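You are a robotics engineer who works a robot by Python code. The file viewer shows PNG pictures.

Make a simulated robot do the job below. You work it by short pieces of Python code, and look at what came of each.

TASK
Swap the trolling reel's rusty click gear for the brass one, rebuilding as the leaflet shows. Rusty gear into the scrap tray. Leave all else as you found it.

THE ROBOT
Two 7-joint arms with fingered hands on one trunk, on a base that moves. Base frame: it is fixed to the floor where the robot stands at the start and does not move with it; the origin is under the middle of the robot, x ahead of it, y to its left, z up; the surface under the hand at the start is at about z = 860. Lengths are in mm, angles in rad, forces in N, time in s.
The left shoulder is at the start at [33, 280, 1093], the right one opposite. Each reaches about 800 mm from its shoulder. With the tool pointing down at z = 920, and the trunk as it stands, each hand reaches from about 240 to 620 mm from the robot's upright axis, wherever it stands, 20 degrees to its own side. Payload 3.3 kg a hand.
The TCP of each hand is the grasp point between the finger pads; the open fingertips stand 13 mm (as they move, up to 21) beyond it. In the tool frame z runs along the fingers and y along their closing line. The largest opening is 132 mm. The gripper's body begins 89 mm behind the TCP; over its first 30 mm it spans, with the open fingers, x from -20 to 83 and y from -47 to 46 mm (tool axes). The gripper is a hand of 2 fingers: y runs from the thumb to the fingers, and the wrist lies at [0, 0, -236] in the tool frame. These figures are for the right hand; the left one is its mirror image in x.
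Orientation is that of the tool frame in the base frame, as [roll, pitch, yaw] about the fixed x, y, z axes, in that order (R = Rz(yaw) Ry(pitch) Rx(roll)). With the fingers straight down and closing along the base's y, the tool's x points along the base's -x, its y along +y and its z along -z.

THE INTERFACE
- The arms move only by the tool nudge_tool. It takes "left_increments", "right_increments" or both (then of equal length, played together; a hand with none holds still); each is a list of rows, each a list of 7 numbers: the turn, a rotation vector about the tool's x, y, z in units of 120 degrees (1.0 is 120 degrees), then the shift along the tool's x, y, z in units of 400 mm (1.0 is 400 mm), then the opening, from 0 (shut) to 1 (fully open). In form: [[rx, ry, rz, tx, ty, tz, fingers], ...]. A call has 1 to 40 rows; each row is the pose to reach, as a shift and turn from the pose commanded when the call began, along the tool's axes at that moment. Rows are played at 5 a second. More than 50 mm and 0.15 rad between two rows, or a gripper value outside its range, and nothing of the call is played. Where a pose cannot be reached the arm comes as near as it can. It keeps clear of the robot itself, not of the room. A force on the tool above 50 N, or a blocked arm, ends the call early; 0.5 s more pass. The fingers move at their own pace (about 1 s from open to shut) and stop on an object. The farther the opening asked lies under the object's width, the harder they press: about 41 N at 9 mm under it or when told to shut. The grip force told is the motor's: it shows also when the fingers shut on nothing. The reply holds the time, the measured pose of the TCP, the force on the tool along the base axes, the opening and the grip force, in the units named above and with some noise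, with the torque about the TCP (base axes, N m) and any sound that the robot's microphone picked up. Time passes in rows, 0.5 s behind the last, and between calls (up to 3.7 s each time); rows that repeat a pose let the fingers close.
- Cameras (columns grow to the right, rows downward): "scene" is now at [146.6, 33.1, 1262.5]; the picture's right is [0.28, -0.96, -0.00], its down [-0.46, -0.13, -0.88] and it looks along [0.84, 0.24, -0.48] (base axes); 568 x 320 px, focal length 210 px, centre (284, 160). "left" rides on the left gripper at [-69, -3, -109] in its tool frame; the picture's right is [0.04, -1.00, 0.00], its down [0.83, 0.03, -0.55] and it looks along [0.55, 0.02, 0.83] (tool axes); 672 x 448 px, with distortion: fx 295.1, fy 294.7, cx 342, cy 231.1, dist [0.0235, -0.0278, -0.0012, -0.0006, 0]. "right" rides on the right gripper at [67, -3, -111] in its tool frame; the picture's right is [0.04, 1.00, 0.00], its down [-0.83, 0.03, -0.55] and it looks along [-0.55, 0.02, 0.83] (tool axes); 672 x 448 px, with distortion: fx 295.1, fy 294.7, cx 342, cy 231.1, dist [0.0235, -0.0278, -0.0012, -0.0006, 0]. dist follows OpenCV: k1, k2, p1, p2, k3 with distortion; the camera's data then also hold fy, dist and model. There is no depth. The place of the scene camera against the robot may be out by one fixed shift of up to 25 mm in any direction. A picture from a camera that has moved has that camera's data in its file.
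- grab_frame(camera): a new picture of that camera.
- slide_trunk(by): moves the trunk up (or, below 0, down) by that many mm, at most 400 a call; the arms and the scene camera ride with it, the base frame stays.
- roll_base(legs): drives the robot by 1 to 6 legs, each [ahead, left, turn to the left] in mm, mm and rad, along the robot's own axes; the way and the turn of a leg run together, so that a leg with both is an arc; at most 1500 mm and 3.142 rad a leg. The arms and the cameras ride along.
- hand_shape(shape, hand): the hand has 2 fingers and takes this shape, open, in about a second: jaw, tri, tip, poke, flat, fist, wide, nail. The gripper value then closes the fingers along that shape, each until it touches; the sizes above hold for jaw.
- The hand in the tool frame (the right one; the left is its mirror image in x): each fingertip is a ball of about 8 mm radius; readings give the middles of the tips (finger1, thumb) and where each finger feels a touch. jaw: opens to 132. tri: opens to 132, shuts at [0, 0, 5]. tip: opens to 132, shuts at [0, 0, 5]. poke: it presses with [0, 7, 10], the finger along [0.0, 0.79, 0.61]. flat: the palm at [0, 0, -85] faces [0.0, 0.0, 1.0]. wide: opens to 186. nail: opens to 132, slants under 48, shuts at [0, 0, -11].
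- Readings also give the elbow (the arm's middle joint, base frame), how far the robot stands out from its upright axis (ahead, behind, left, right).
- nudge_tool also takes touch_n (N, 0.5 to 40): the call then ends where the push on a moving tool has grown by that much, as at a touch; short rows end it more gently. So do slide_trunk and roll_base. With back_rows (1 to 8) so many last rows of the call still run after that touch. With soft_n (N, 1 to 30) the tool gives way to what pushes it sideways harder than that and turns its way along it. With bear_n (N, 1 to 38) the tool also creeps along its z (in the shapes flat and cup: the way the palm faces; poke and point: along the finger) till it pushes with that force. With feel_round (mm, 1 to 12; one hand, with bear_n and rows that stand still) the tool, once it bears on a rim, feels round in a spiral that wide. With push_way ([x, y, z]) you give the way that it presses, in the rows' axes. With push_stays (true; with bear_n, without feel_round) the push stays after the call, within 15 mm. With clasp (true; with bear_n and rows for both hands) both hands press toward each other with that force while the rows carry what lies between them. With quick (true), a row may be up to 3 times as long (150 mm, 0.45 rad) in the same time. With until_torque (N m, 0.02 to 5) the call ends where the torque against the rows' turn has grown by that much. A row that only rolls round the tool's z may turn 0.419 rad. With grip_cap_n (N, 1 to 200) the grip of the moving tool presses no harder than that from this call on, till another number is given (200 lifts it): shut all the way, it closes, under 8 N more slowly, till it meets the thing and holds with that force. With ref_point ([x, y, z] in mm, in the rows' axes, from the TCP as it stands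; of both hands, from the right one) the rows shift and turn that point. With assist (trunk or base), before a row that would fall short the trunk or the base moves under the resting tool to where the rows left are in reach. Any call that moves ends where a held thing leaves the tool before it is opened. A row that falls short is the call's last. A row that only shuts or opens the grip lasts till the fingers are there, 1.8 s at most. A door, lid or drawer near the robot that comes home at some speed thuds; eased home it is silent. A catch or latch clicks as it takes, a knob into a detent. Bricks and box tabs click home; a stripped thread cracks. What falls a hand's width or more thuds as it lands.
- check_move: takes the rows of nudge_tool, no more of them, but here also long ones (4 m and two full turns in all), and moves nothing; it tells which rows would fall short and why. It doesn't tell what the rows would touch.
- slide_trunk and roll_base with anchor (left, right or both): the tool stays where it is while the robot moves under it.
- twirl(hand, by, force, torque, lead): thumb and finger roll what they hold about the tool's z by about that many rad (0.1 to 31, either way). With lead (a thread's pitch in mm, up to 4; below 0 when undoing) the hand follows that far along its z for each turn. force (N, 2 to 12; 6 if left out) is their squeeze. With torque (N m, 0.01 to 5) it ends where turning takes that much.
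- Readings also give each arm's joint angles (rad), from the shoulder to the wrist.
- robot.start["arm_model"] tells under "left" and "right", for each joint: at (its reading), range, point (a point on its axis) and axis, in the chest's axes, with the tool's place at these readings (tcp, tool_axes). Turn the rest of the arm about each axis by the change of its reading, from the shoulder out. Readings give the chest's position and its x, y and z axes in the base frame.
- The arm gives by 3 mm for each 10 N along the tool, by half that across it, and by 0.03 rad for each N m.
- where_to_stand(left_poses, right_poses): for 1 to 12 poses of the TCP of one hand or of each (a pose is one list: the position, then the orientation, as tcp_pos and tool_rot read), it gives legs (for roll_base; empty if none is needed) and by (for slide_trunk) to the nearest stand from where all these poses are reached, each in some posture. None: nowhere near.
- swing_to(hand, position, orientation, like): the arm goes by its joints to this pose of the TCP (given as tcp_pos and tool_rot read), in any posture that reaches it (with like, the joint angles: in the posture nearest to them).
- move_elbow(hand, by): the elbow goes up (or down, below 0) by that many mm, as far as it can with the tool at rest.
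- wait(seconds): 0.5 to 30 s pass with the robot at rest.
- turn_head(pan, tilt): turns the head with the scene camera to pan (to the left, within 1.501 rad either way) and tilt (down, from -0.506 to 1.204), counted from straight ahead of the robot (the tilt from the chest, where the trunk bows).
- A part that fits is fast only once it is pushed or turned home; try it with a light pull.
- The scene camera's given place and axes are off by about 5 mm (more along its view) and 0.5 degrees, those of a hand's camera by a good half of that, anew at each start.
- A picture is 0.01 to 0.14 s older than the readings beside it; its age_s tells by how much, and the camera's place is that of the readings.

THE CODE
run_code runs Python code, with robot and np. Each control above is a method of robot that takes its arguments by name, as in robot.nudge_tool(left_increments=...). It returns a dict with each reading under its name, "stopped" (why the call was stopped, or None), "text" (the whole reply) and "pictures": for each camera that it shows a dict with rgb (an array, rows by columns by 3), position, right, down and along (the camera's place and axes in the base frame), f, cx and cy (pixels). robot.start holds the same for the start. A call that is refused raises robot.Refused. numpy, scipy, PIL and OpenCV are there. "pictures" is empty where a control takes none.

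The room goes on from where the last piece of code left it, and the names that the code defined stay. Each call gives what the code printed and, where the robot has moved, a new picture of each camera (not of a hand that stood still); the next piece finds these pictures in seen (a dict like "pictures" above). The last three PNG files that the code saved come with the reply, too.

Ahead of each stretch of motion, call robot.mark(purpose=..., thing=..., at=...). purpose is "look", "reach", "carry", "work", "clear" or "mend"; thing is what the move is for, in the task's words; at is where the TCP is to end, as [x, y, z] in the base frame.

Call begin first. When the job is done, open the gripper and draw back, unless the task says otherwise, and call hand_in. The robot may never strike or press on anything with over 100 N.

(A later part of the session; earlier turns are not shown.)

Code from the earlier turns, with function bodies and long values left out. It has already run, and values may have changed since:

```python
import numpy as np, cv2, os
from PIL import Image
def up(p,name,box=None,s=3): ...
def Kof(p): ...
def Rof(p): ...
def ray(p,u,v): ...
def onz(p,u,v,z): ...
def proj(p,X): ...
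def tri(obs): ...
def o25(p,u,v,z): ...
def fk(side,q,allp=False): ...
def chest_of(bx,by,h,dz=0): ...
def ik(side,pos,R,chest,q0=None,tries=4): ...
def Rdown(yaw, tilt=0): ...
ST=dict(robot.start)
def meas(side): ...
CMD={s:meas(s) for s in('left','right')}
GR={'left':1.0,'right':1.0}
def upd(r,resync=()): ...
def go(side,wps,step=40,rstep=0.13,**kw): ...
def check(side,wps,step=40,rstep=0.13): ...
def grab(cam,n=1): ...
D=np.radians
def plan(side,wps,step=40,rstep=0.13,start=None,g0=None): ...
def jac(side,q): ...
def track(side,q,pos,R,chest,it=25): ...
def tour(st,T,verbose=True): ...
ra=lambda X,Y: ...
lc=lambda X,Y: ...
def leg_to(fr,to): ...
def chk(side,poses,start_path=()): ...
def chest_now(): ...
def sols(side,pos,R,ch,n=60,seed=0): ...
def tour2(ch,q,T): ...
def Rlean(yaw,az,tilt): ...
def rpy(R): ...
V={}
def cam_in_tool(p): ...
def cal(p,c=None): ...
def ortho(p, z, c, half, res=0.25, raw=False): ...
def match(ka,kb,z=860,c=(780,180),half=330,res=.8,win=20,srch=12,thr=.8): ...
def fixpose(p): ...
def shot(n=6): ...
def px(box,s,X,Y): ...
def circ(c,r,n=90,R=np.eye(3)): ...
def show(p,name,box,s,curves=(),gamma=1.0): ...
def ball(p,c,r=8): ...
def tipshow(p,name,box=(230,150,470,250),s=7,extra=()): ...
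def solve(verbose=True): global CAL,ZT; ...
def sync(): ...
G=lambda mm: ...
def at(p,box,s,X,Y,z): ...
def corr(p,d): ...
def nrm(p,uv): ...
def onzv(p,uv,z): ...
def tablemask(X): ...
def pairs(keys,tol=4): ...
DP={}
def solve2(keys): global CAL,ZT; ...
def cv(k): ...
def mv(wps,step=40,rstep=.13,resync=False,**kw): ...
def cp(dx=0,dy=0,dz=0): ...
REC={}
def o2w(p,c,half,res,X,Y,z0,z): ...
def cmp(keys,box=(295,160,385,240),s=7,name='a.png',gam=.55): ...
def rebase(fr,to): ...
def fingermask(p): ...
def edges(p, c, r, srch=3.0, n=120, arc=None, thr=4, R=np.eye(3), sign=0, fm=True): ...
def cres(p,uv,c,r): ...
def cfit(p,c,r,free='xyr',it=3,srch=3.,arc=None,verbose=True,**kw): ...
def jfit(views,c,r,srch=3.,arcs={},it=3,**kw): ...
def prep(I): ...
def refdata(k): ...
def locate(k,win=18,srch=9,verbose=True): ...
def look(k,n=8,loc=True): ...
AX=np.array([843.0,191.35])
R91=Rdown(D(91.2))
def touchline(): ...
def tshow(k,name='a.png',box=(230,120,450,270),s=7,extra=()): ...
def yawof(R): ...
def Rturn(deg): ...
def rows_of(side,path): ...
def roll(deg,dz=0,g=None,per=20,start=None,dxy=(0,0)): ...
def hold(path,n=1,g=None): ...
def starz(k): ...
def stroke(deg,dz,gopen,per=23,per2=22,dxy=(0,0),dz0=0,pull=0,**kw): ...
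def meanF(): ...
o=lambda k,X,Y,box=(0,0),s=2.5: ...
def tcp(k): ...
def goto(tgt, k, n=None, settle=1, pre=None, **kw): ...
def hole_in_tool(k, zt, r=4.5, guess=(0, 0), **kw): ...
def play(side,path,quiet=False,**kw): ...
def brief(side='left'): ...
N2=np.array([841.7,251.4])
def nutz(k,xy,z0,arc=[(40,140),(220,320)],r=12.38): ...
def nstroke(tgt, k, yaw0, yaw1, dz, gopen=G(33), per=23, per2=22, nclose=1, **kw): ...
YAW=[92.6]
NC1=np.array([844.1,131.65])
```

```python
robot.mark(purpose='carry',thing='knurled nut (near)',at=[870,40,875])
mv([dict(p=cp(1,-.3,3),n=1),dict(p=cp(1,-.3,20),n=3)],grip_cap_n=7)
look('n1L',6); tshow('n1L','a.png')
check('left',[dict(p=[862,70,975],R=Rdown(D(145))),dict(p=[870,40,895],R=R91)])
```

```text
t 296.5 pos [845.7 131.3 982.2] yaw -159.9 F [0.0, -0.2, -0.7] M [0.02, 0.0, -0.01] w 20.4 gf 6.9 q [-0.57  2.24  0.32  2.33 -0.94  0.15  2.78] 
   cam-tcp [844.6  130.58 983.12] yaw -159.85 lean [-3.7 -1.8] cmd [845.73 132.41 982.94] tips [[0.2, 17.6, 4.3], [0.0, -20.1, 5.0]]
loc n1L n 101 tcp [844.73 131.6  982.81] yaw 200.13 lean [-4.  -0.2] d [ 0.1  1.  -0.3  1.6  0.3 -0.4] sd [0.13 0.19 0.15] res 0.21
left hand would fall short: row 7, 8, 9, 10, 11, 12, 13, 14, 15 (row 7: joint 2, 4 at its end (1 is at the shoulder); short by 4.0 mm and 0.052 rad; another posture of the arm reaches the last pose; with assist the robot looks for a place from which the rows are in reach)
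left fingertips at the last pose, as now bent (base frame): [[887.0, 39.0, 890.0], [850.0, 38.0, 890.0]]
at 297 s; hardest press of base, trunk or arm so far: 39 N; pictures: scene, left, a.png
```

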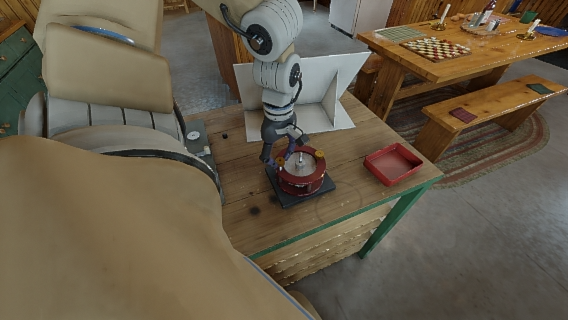

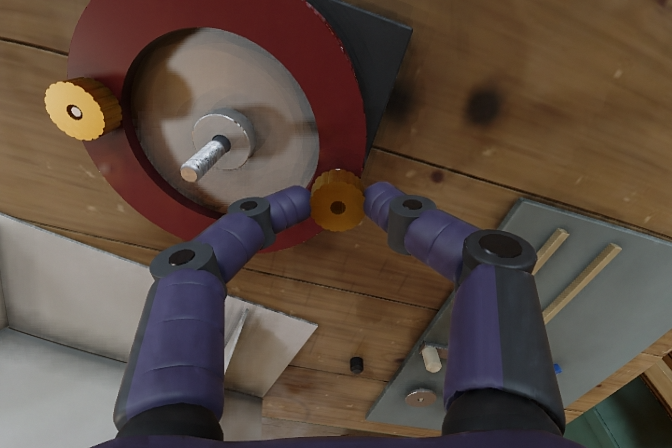

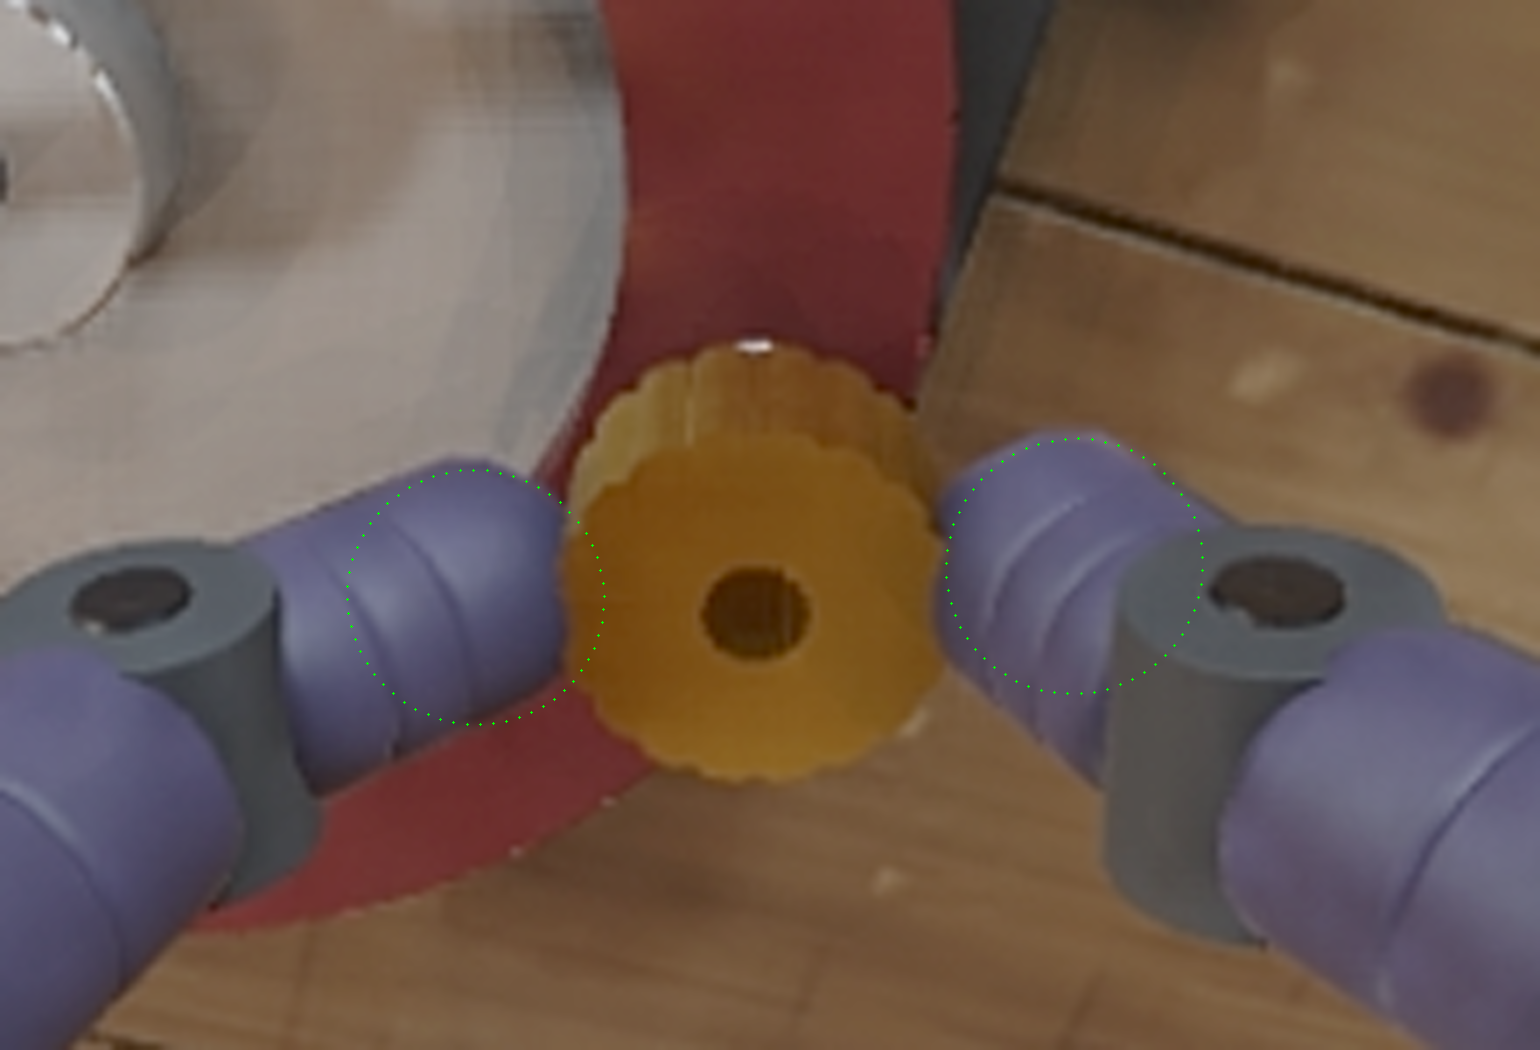

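```python
for xy in[(810,40),(780,40),(760,30),(730,20),(710,10)]:
    print(xy,end=' '); t=robot.check_move(left_increments=rows_of('left',plan('left',[dict(p=[(845+xy[0])/2,75,978],R=Rdown(D(145))),dict(p=[*xy,895],R=R91),dict(p=[*xy,873])])))['text']; print(t.split('\n')[0][:150])
```

```text
(810, 40) every row is in reach
(780, 40) every row is in reach
(760, 30) every row is in reach
(730, 20) every row is in reach
(710, 10) every row is in reach
at 297 s; hardest press of base, trunk or arm so far: 39 N; pictures: scene
```

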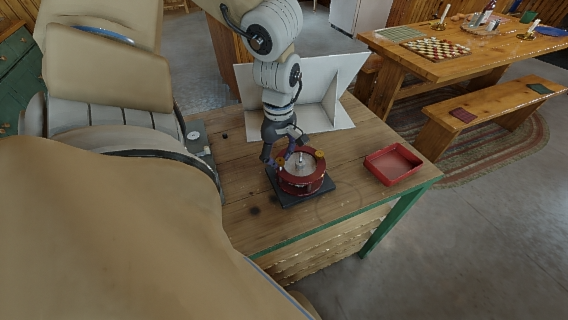

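```python
robot.mark(purpose='carry',thing='knurled nut (near)',at=[790,45,875])
path=plan('left',[dict(p=[815,78,975],R=Rdown(D(145))),dict(p=[792,47,900],R=R91),dict(p=[790,45,881],n=2)],rstep=.145)
play('left',hold(path,1))
look('n1P',6)
z0=tcp('n1P')[2]
mv([dict(p=cp(0,0,872.3-z0),step=1.5)],touch_n=2)
look('n1D',6); touchline(); tshow('n1D','a.png')
```

```text
t 300.6 pos [788.7  42.2 879.7] yaw 91.3 F [0.6, 0.4, 0.6] M [0.02, 0.01, 0.01] w 20.4 gf 7.2 q [-0.37  1.77 -0.18  2.25 -1.   -0.2   0.41] 
loc n1P n 58 tcp [788.85  43.39 880.58] yaw 91.45 lean [-2.5 -0.1] d [ 0.5  0.8  1.1 -1.  -0.6  0.8] sd [0.06 0.05 0.07] res 0.53
t 302.4 pos [787.9  44.6 874.5] yaw 91.3 F [0.3, -0.4, 0.9] M [0.03, -0.02, -0.03] w 20.9 gf 7.2 q [-0.45  1.74 -0.11  2.23 -1.01 -0.22  0.4 ] STOP stopped in row 6 (left hand): the force on the tool changed by as much as was asked; the commanded pose now li
   cam-tcp [789.28  44.01 874.42] yaw 91.37 lean [-1.8 -0.2] cmd [790.   45.  874.5] tips [[0.2, 17.6, 4.3], [0.0, -20.1, 5.0]]
loc n1D n 48 tcp [788.97  44.8  874.39] yaw 91.43 lean [-2.3  0.5] d [-0.3  0.8 -0.   0.7  0.5  1. ] sd [0.06 0.05 0.07] res 0.42
['left_touch: [[-0.8, 12.6, 5.5], [0.9, -13.1, 3.2]]']
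at 302 s; hardest press of base, trunk or arm so far: 39 N; pictures: scene, left, a.png
```

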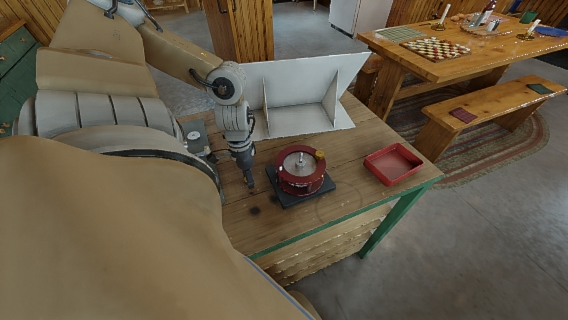

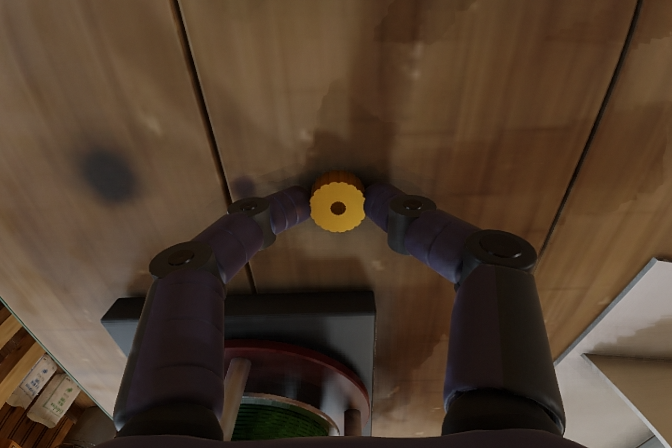

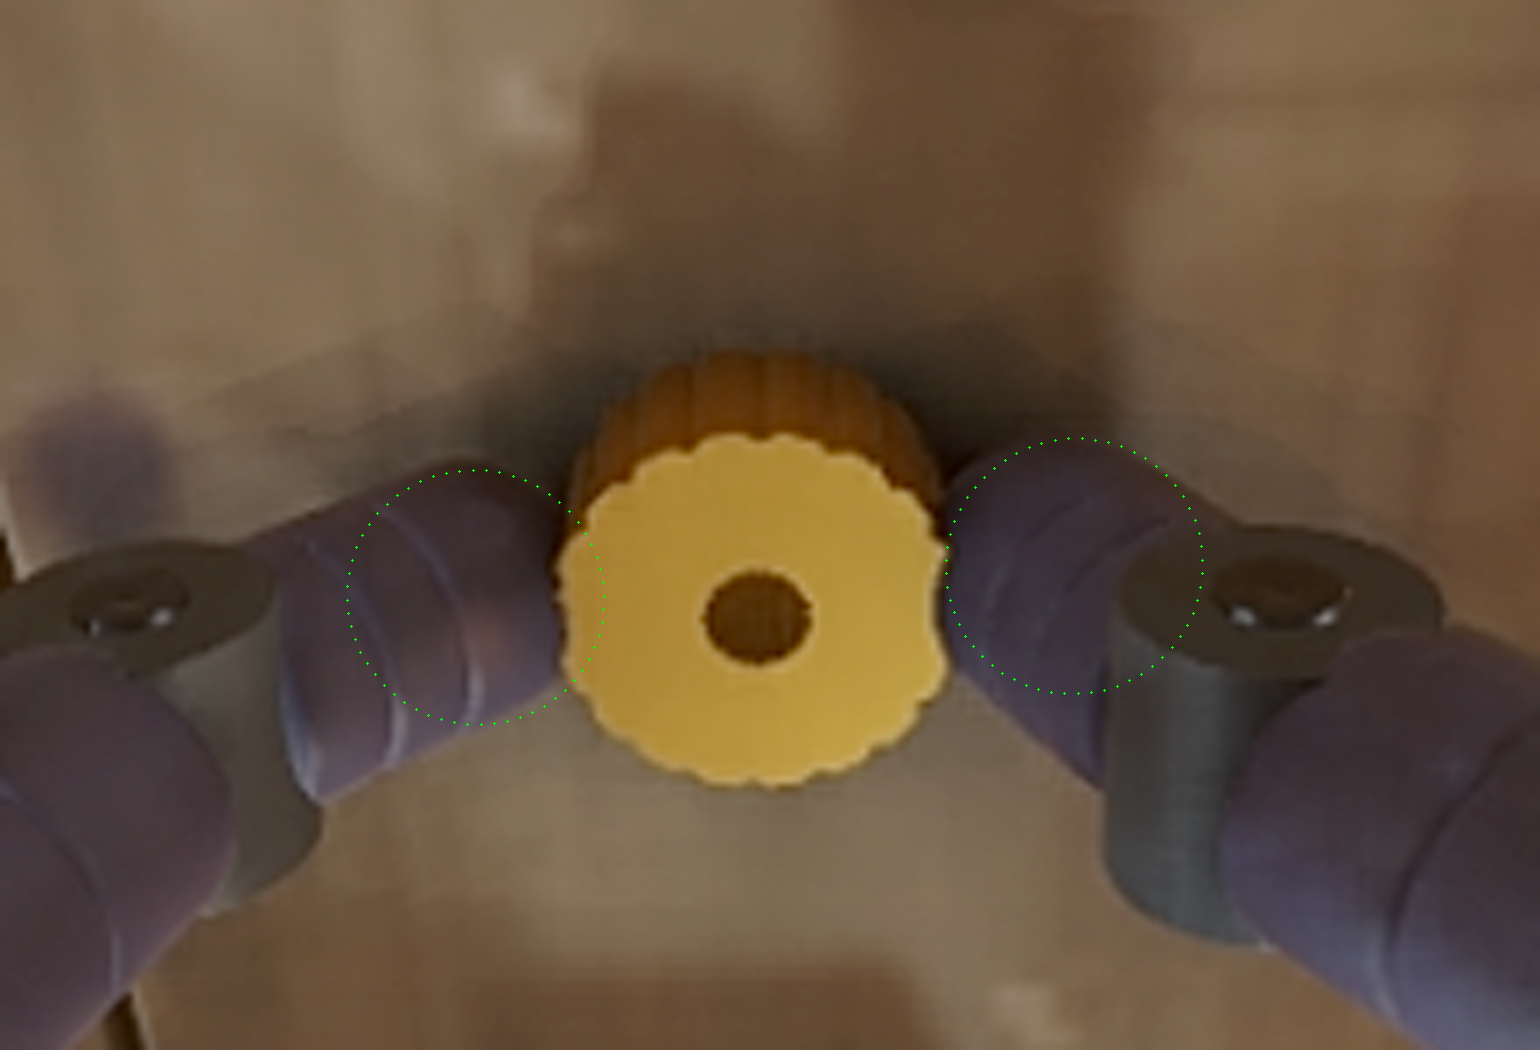

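```python
REC['n1']=dict(park=tcp('n1D').copy(),yaw=91.4)
robot.mark(purpose='clear',thing='knurled nut (near)',at=[790,48,915])
mv([dict(g=G(36),n=1),dict(p=cp(0,0,14),n=1),dict(p=cp(0,3,42),n=1)],grip_cap_n=9)
look('n1U',4)
c,_,_=cfit(cv('n1U'),[789,45,873.5],12.38,'xyz'); REC['n1']['c']=c
robot.mark(purpose='reach',thing='knurled nut (far)',at=[*N2,958])
wps=[dict(p=[795,75,985],R=Rdown(D(50)),n=3),dict(p=[818,165,1012],R=Rdown(D(-15)),n=4),dict(p=[838,243,1005],R=Rdown(D(-75)),n=3),dict(p=[*N2,985],R=Rdown(D(-90)),n=1),dict(n=1)]
try:
    t=check('left',wps)
    if t.startswith('every'):
        mv(wps); YAW[0]=-90
        p=look('n2'); c2,r2,uv=cfit(p,[*N2,957],12.38,'xyz')
        tshow('n2','a.png')
except robot.Refused as e: print('refused',e)
```

```text
t 304.1 pos [791.3  47.  917.9] yaw 91.4 F [0.1, -0.2, 0.7] M [-0.02, 0.0, -0.01] w 36.8 gf 0.1 q [-0.19  1.87 -0.27  2.32 -1.01 -0.1   0.48] 
   cam-tcp [789.13  47.55 918.27] yaw 91.33 lean [-3.7  2. ] cmd [790.   48.  916.5] tips [[0.1, 26.0, 5.2], [0.1, -27.3, 5.4]]
loc n1U n 94 tcp [789.7   47.6  918.28] yaw 91.45 lean [-4.2  1.7] d [ 0.6  0.1  0.  -0.3  0.5  2.1] sd [0.07 0.05 0.08] res 0.30
fit {'x': 788.26, 'y': 45.31, 'z': 873.09, 'r': 12.38} n 120 mad 0.14
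every row is in reach
left fingertips at the last pose, as now bent (base frame): [[815.0, 250.0, 980.0], [868.0, 250.0, 980.0]]
refused row 1 steps farther than a row can; nothing moved
at 304 s; hardest press of base, trunk or arm so far: 39 N; pictures: scene, left
```

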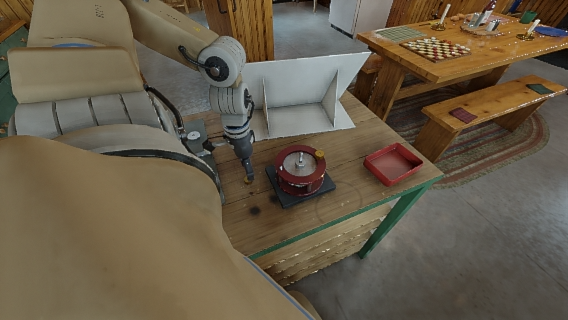

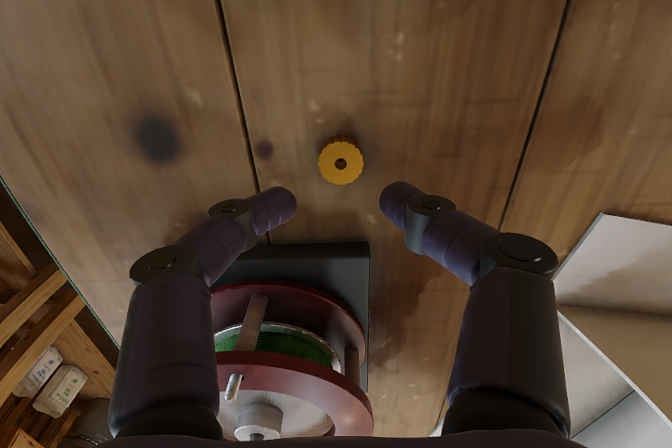

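```python
wps=[dict(p=[795,75,985],R=Rdown(D(42))),dict(p=[818,165,1012],R=Rdown(D(-16))),dict(p=[838,243,1005],R=Rdown(D(-66))),dict(p=[*N2,985],R=Rdown(D(-90))),dict(n=1)]
mv(wps,rstep=.146); YAW[0]=-90
p=look('n2'); c2,r2,uv=cfit(p,[*N2,957],12.38,'xyz'); cfit(p,[*N2,957],12.38,'xy')
print(ST["left joints allow a turn about the tool's z of"])
tshow('n2','a.png')
```

```text
t 309.1 pos [840.7 251.7 985.7] yaw -89.9 F [-0.1, 0.5, -0.4] M [0.03, -0.02, 0.0] w 36.9 gf 0.2 q [-0.88  2.48  0.57  1.84 -0.92  0.36 -2.36] 
   cam-tcp [841.65 250.79 984.59] yaw -89.77 lean [-3.5  0.8] cmd [841.7 251.4 985. ] tips [[0.1, 26.0, 5.2], [0.1, -27.3, 5.4]]
loc n2 n 77 tcp [841.09 251.23 985.29] yaw 270.13 lean [-4.  1.] d [-0.6  0.4  0.7  0.2  0.5 -1.8] sd [0.22 0.12 0.12] res 0.21
fit {'x': 842.12, 'y': 251.54, 'z': 957.47, 'r': 12.38} n 111 mad 0.13
fit {'x': 842.1, 'y': 251.32, 'z': 957.0, 'r': 12.38} n 111 mad 0.13
[0.698, -5.411]
at 309 s; hardest press of base, trunk or arm so far: 39 N; pictures: scene, left, a.png
```

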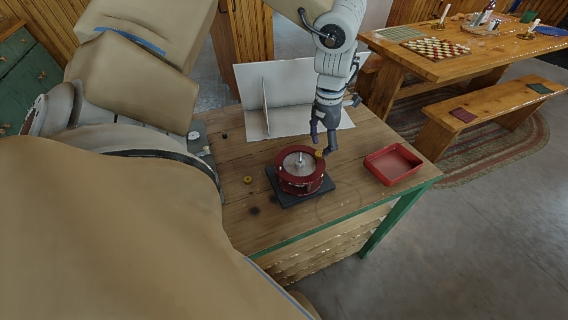

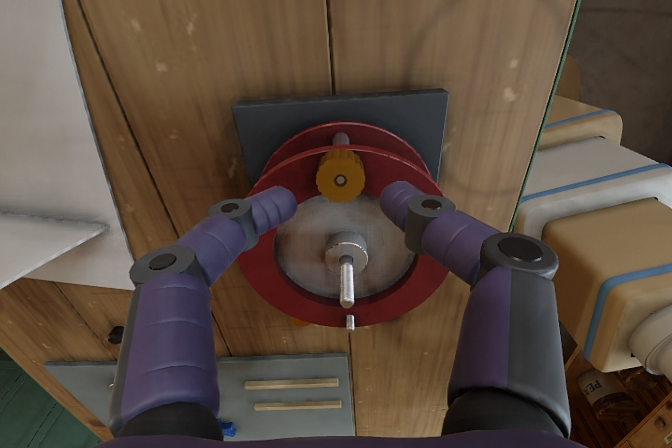

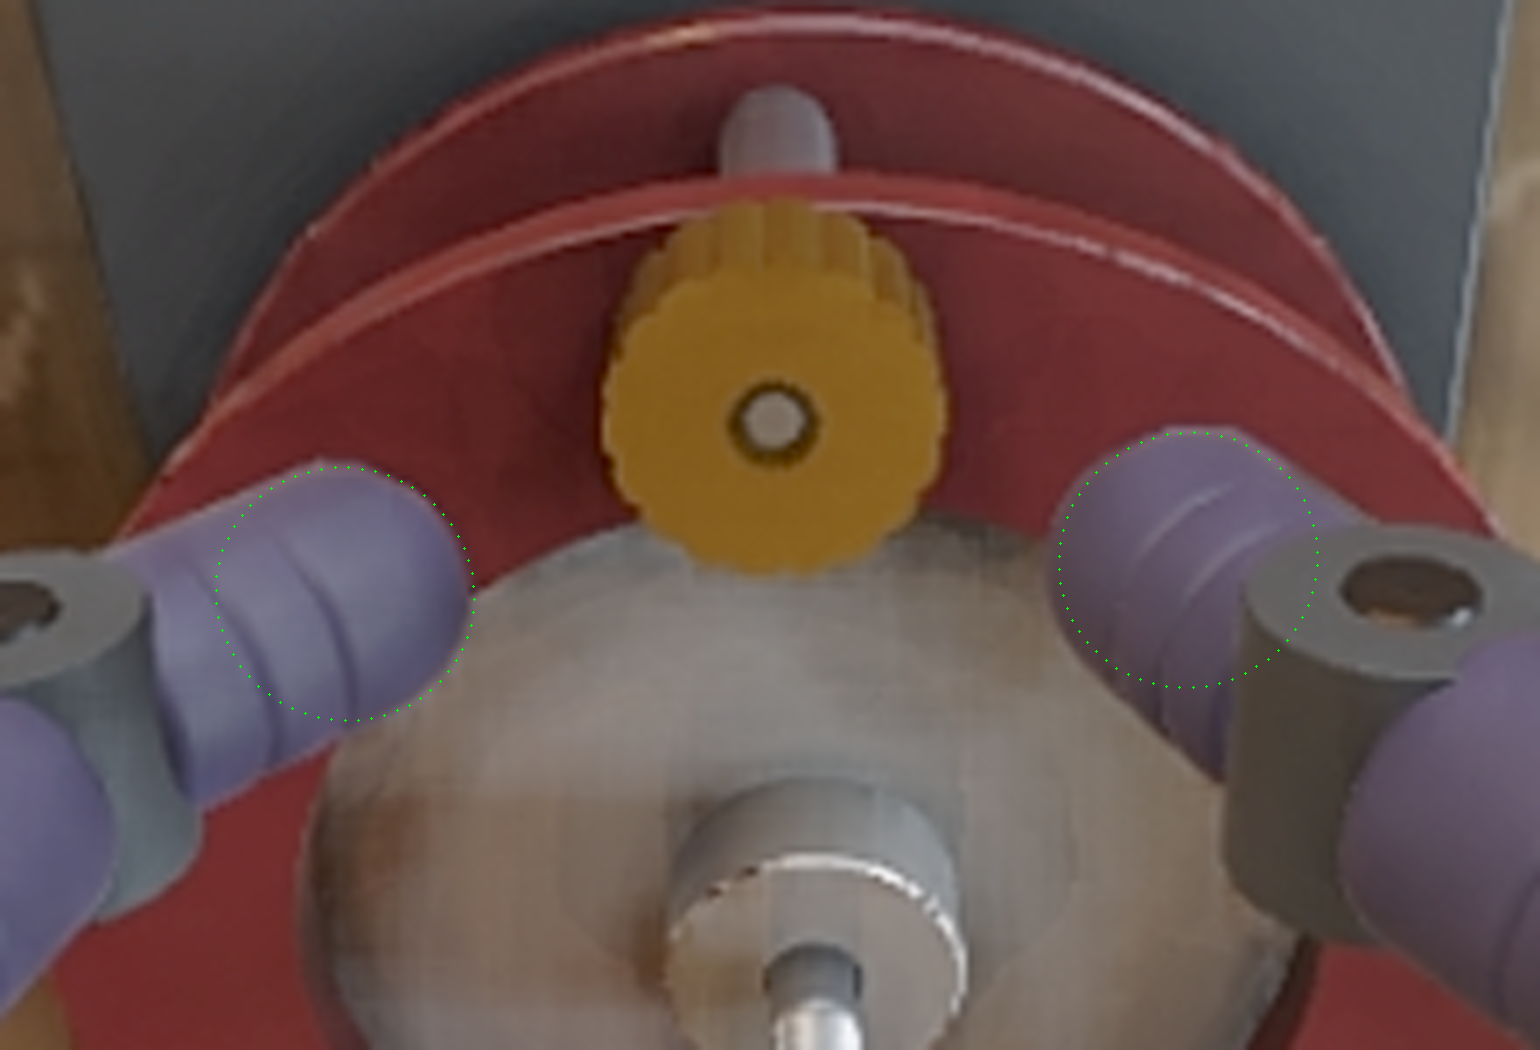

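```python
NC2=np.array([841.95,251.35])
d=np.array([*NC2,957.7])-tcp('n2')
mv([dict(p=cp(d[0],d[1],-14),n=1),dict(p=cp(d[0],d[1],d[2]+4),n=1,g=G(33)),dict(p=cp(*d),n=1),dict(n=1)])
look('n2G',6)
robot.mark(purpose='work',thing='knurled nut (far)',at=[*NC2,962])
d=np.array([*NC2,957.7])-tcp('n2G'); p0=cp(*d)
a=[(p0,Rdown(D(-90)),G(30)),(p0,Rdown(D(-90)),0)]+[(p0+[0,0,1.2*i/14],Rdown(D(-90+295*i/14)),0) for i in range(1,15)]
play('left',hold(a,1),grip_cap_n=12); YAW[0]=205; touchline()
look('n2a'); nutz('n2a',NC2,957.9,arc=None); tshow('n2a','a.png')
```

```text
t 310.2 pos [842.  251.2 957.6] yaw -89.9 F [0.4, -0.2, 2.0] M [-0.03, 0.02, 0.01] w 34.5 gf 0.0 q [-0.96  2.48  0.56  1.83 -0.87  0.3  -2.35] 
   cam-tcp [842.42 250.21 957.94] yaw -89.75 lean [-2.2  0. ] cmd [842.56 251.52 957.41] tips [[0.6, 24.2, 4.9], [-0.2, -25.1, 4.7]]
loc n2G n 60 tcp [842.38 250.47 958.44] yaw 270.17 lean [-2.3  0.1] d [-0.   0.3  0.5  0.1  0.1 -1.4] sd [0.17 0.11 0.12] res 0.25
t 313.8 pos [841.6 251.2 958.5] yaw -154.8 F [2.8, 0.3, -0.2] M [-0.04, -0.04, -0.04] w 24.5 gf 12.3 q [-1.11  2.36  0.87  1.79 -1.14  0.22  2.7 ] 
['left_touch: [[-0.7, 11.1, 2.3], [0.6, -12.4, 3.9]]']
loc n2a n 84 tcp [842.19 252.   958.48] yaw 205.18 lean [-3.7  1.4] d [-0.1  1.   0.2  3.3  0.8 -2. ] sd [0.12 0.17 0.08] res 0.18
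n2a z(known xy) 957.91 free [842.09 250.9  957.86] n 65 68
at 314 s; hardest press of base, trunk or arm so far: 39 N; pictures: scene, left, a.png
```

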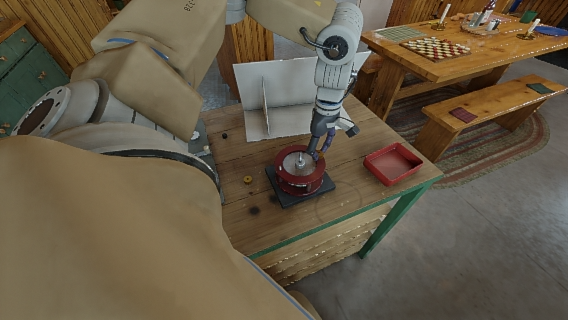

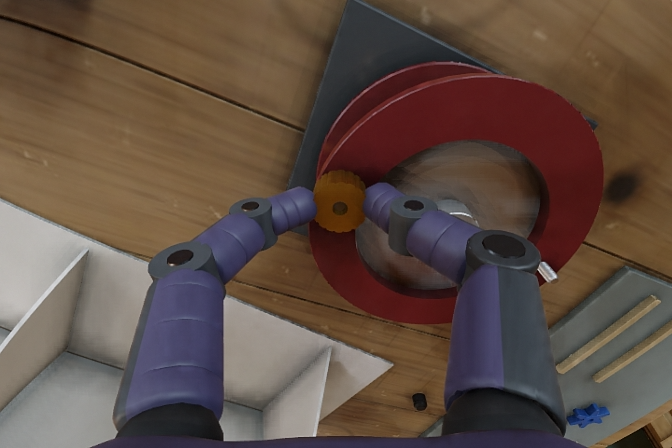

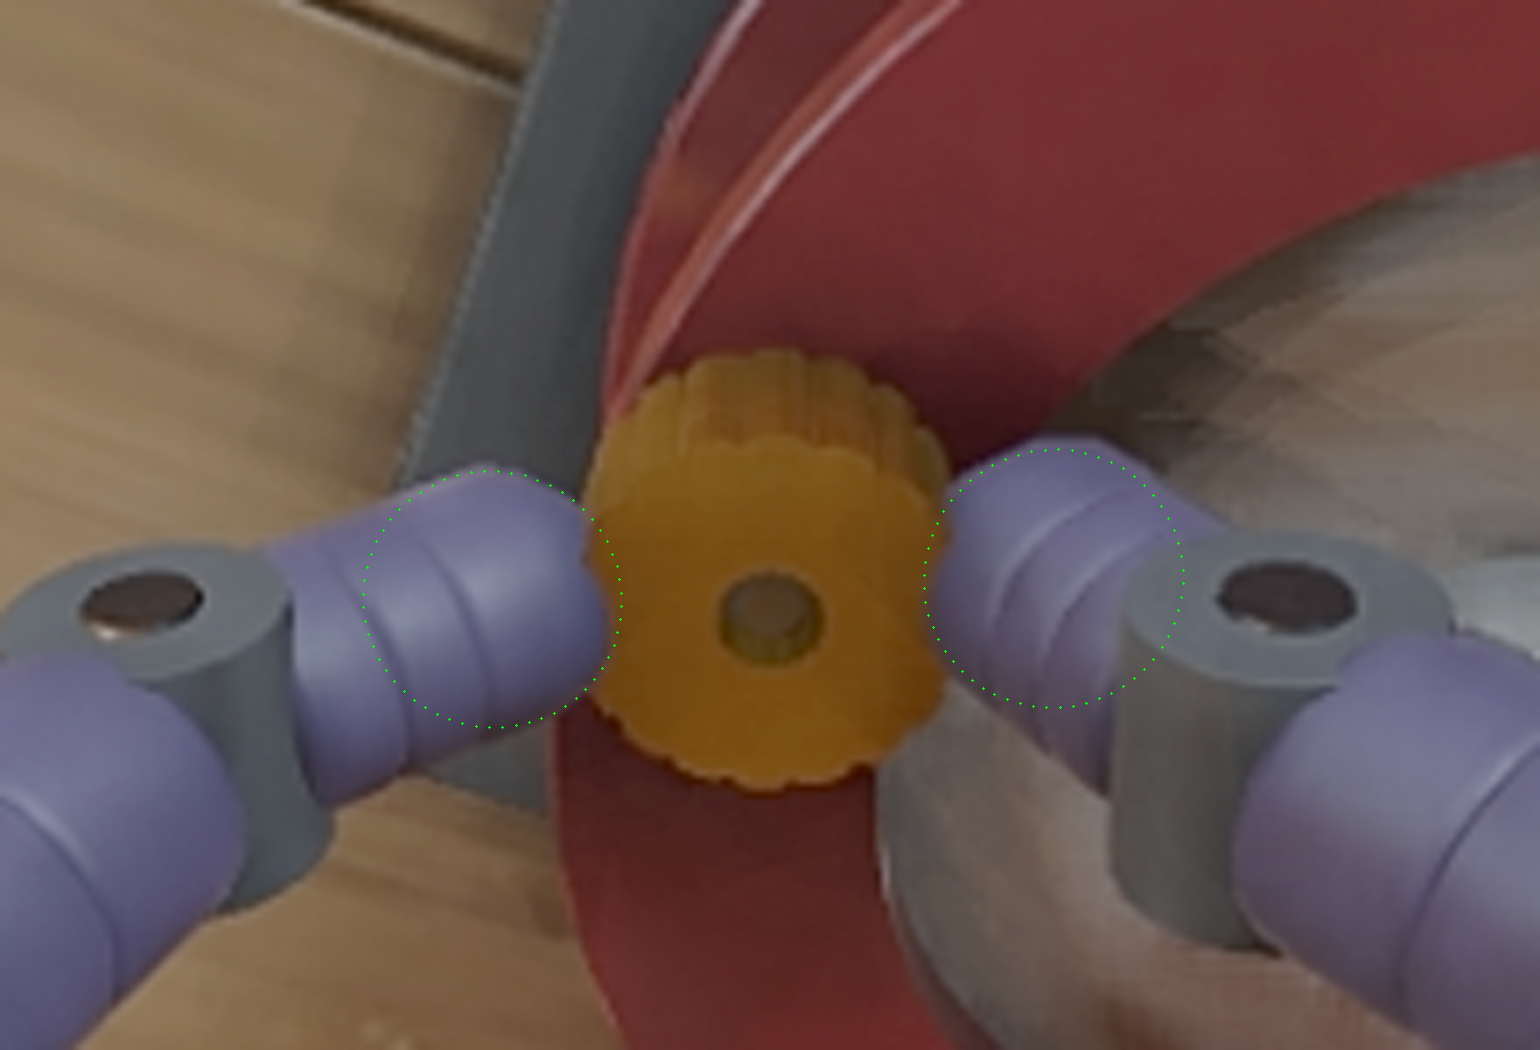

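```python
nstroke([*NC2,957.9],'n2a',-110,205,1.2,grip_cap_n=9,per2=22.6); touchline()
look('n2b'); z=nutz('n2b',NC2,958.7,arc=None)
if not ST['stopped'] and 958.2<z<959.5:
    nstroke([*NC2,958.5],'n2b',-110,205,1.8,per2=22.6); touchline()
    look('n2c'); z=nutz('n2c',NC2,959.6,arc=None); tshow('n2c','a.png')
```

```text
t 325.7 pos [841.2 250.2 960.2] yaw -154.8 F [-0.5, 0.2, -0.6] M [-0.01, 0.0, 0.01] w 34.3 gf 0.0 q [-1.08  2.37  0.82  1.8  -1.1   0.24  2.72] 
[]
loc n2b n 83 tcp [841.16 250.   959.61] yaw 204.98 lean [ 2.7 -0.1] d [-0.4  1.2  1.1  1.2  1.7 -2.8] sd [0.12 0.18 0.07] res 0.19
n2b z(known xy) 959.40 free [840.94 252.2  957.76] n 29 37
t 342.5 pos [841.3 252.1 959.5] yaw -154.9 F [-0.1, 0.2, 0.3] M [-0.02, 0.03, -0.03] w 32.7 gf 0.0 q [-1.1   2.36  0.86  1.78 -1.13  0.23  2.7 ] 
[]
loc n2c n 82 tcp [841.74 252.26 959.31] yaw 204.76 lean [2.  1.4] d [-0.4  0.3  0.5  0.8  2.5 -2.4] sd [0.12 0.18 0.08] res 0.22
n2c z(known xy) 960.11 free [841.08 252.05 958.67] n 31 29
at 347 s; hardest press of base, trunk or arm so far: 39 N; pictures: scene, left, a.png
```

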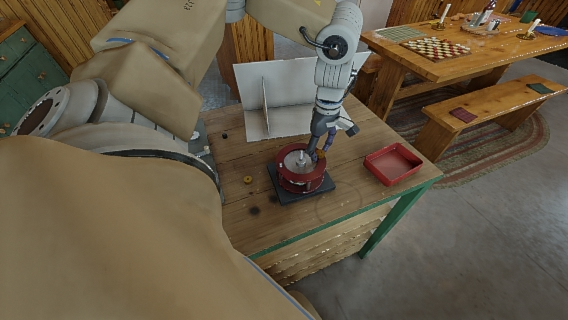

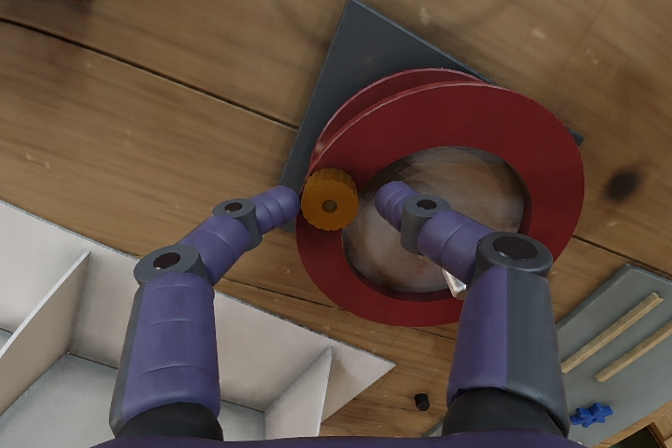

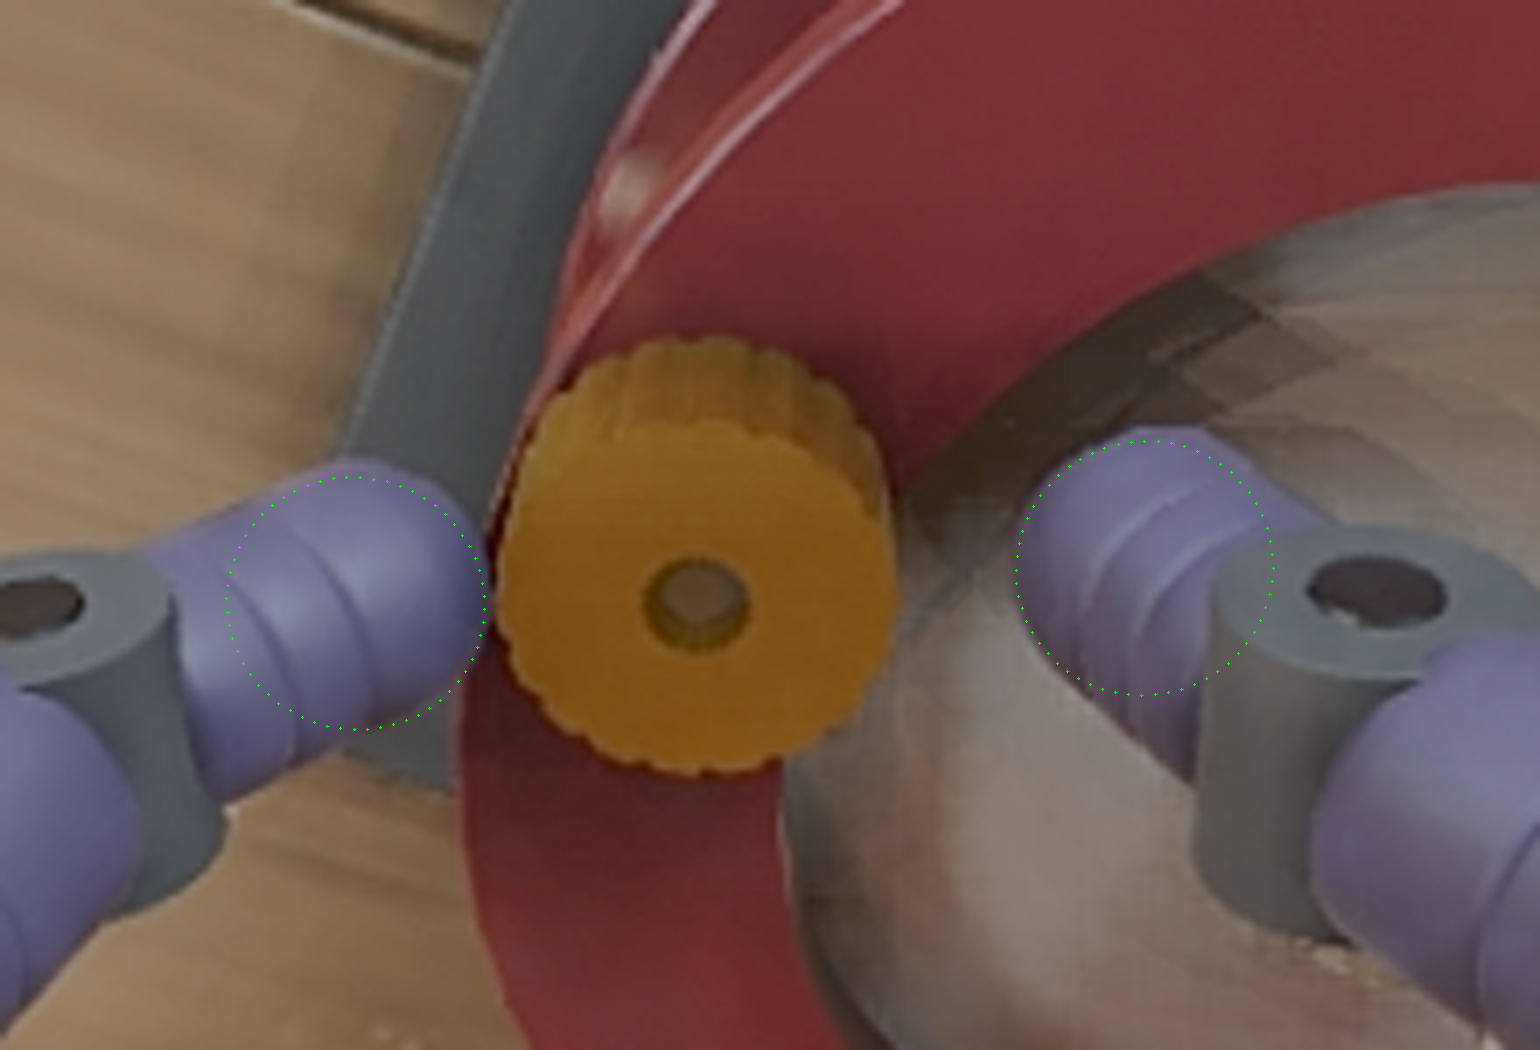

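```python
print(ST['text']); print(ST['stopped'], GR, CMD['left'])
ims=[]
for k in['n2a','n2b','n2c']:
    ims.append(ortho(cv(k),878,AX[:2],130,.5))
Image.fromarray(np.hstack(ims)).save('a.png')
cmp(['n2a','n2b','n2c'],box=(280,50,620,330),s=2,name='b.png',gam=.8)
```

```text
clock: 342.5
left_tcp_pos: [841.3, 252.1, 959.5]
left_tool_rot: [-3.137, 0.001, -2.704]
left_wrist_force: [-0.1, 0.2, 0.3]
left_moment: [-0.02, 0.03, -0.03]
left_gripper_width: 32.7
left_finger_force: 0.0
left_shape: tip
left_fingertips: [[0.7, 25.4, 5.0], [0.6, -24.6, 5.5]]
left_joint angles: [-1.105, 2.363, 0.859, 1.785, -1.133, 0.23, 2.7]
left_elbow: [779.3, 72.9, 1341.7]
right_tcp_pos: [1288.8, 373.3, 1206.7]
right_tool_rot: [-3.136, -0.004, -1.32]
right_wrist_force: [0.3, -0.4, -0.9]
right_moment: [-0.02, -0.01, -0.01]
right_gripper_width: 132.0
right_finger_force: 0.1
right_shape: jaw
right_fingertips: [[0.2, 74.4, 4.2], [-0.3, -73.7, 4.6]]
right_joint angles: [2.442, -0.073, -2.065, 1.196, -1.475, 0.986, 1.086]
right_elbow: [1461.9, 236.3, 1471.8]
left joints allow a turn about the tool's z of: [5.76, -0.175]
trunk travel left (down, up): [-543.0, 218.0]
robot x, y, heading: [1290.7, -36.2, 1.824]
stands out: [454.0, 309.0, 548.0, 336.0]
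chest position: [1284.7, -30.0, 1261.6]
chest axes: [[-0.2479, 0.9687, -0.0155], [-0.9688, -0.248, -0.0017], [-0.0054, 0.0146, 0.9999]]
head pan, tilt: [0.948, 0.848]
hardest press of base, trunk or arm so far: 39 N
stops so far: 1
None {'left': 0, 'right': 1.0} (array([842.687, 253.105, 959.181]), array([[-0.906, -0.423,  0.   ],
       [-0.423,  0.906,  0.   ],
       [ 0.   ,  0.   , -1.   ]]))
at 347 s; hardest press of base, trunk or arm so far: 39 N; pictures: a.png
```

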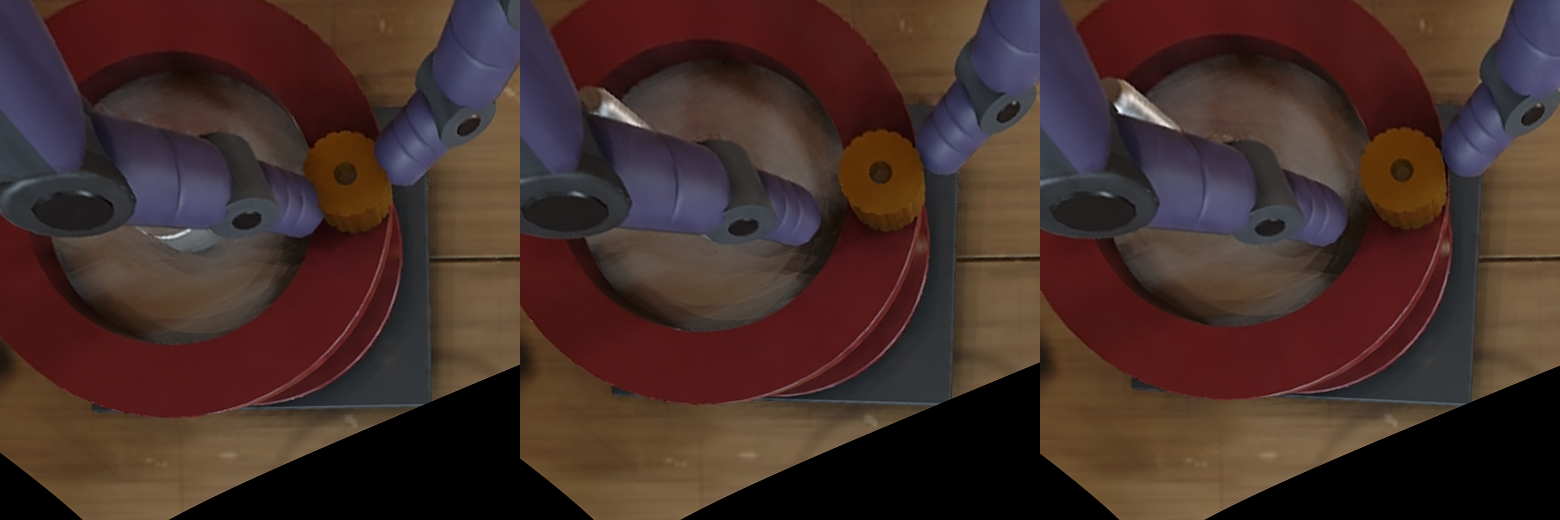

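```python
r=robot.grab_frame(camera='left'); print(r['text'][:900])
p=look('n2d',8)
def intool(k,u,v,xp):
    q=cv(k); c=corr(V[k],DP.get(k,np.zeros(6))); X=onz(q,u,v,900); d=c['R'].T@(np.ravel(X)-q['position']); o=c['R'].T@(q['position']-c['tcp']); return o+d*(xp-o[0])/d[0]
for nm,(u,v) in dict(th_dist=(427,204),th_prox=(513,247),f_dist=(233,208),f_prox=(166,261)).items():
    print(nm,[intool('n2d',u,v,xp).round(1) for xp in(-9,-12,-15)])
show(p,'a.png',(380,160,580,360),6,gamma=.7)
s=grab('scene',8); show(s,'b.png',(260,110,360,210),10,gamma=.8);
```

```text
taken
loc n2d n 83 tcp [841.73 252.27 959.3 ] yaw 204.75 lean [2.  1.4] d [-0.3  0.3  0.5  0.8  2.5 -2.3] sd [0.12 0.18 0.08] res 0.23
th_dist [array([ -9. , -33.4, -15.7]), array([-12. , -31.8, -21.1]), array([-15. , -30.2, -26.4])]
th_prox [array([ -9. , -51.4, -42.9]), array([-12. , -48.8, -46.7]), array([-15. , -46.1, -50.5])]
f_dist [array([ -9. ,  38.7, -13.2]), array([-12. ,  36.3, -18.6]), array([-15. ,  33.9, -24.1])]
f_prox [array([ -9. ,  49. , -43.8]), array([-12. ,  46. , -47.5]), array([-15. ,  43. , -51.3])]
at 359 s; hardest press of base, trunk or arm so far: 39 N; pictures: a.png, b.png
```

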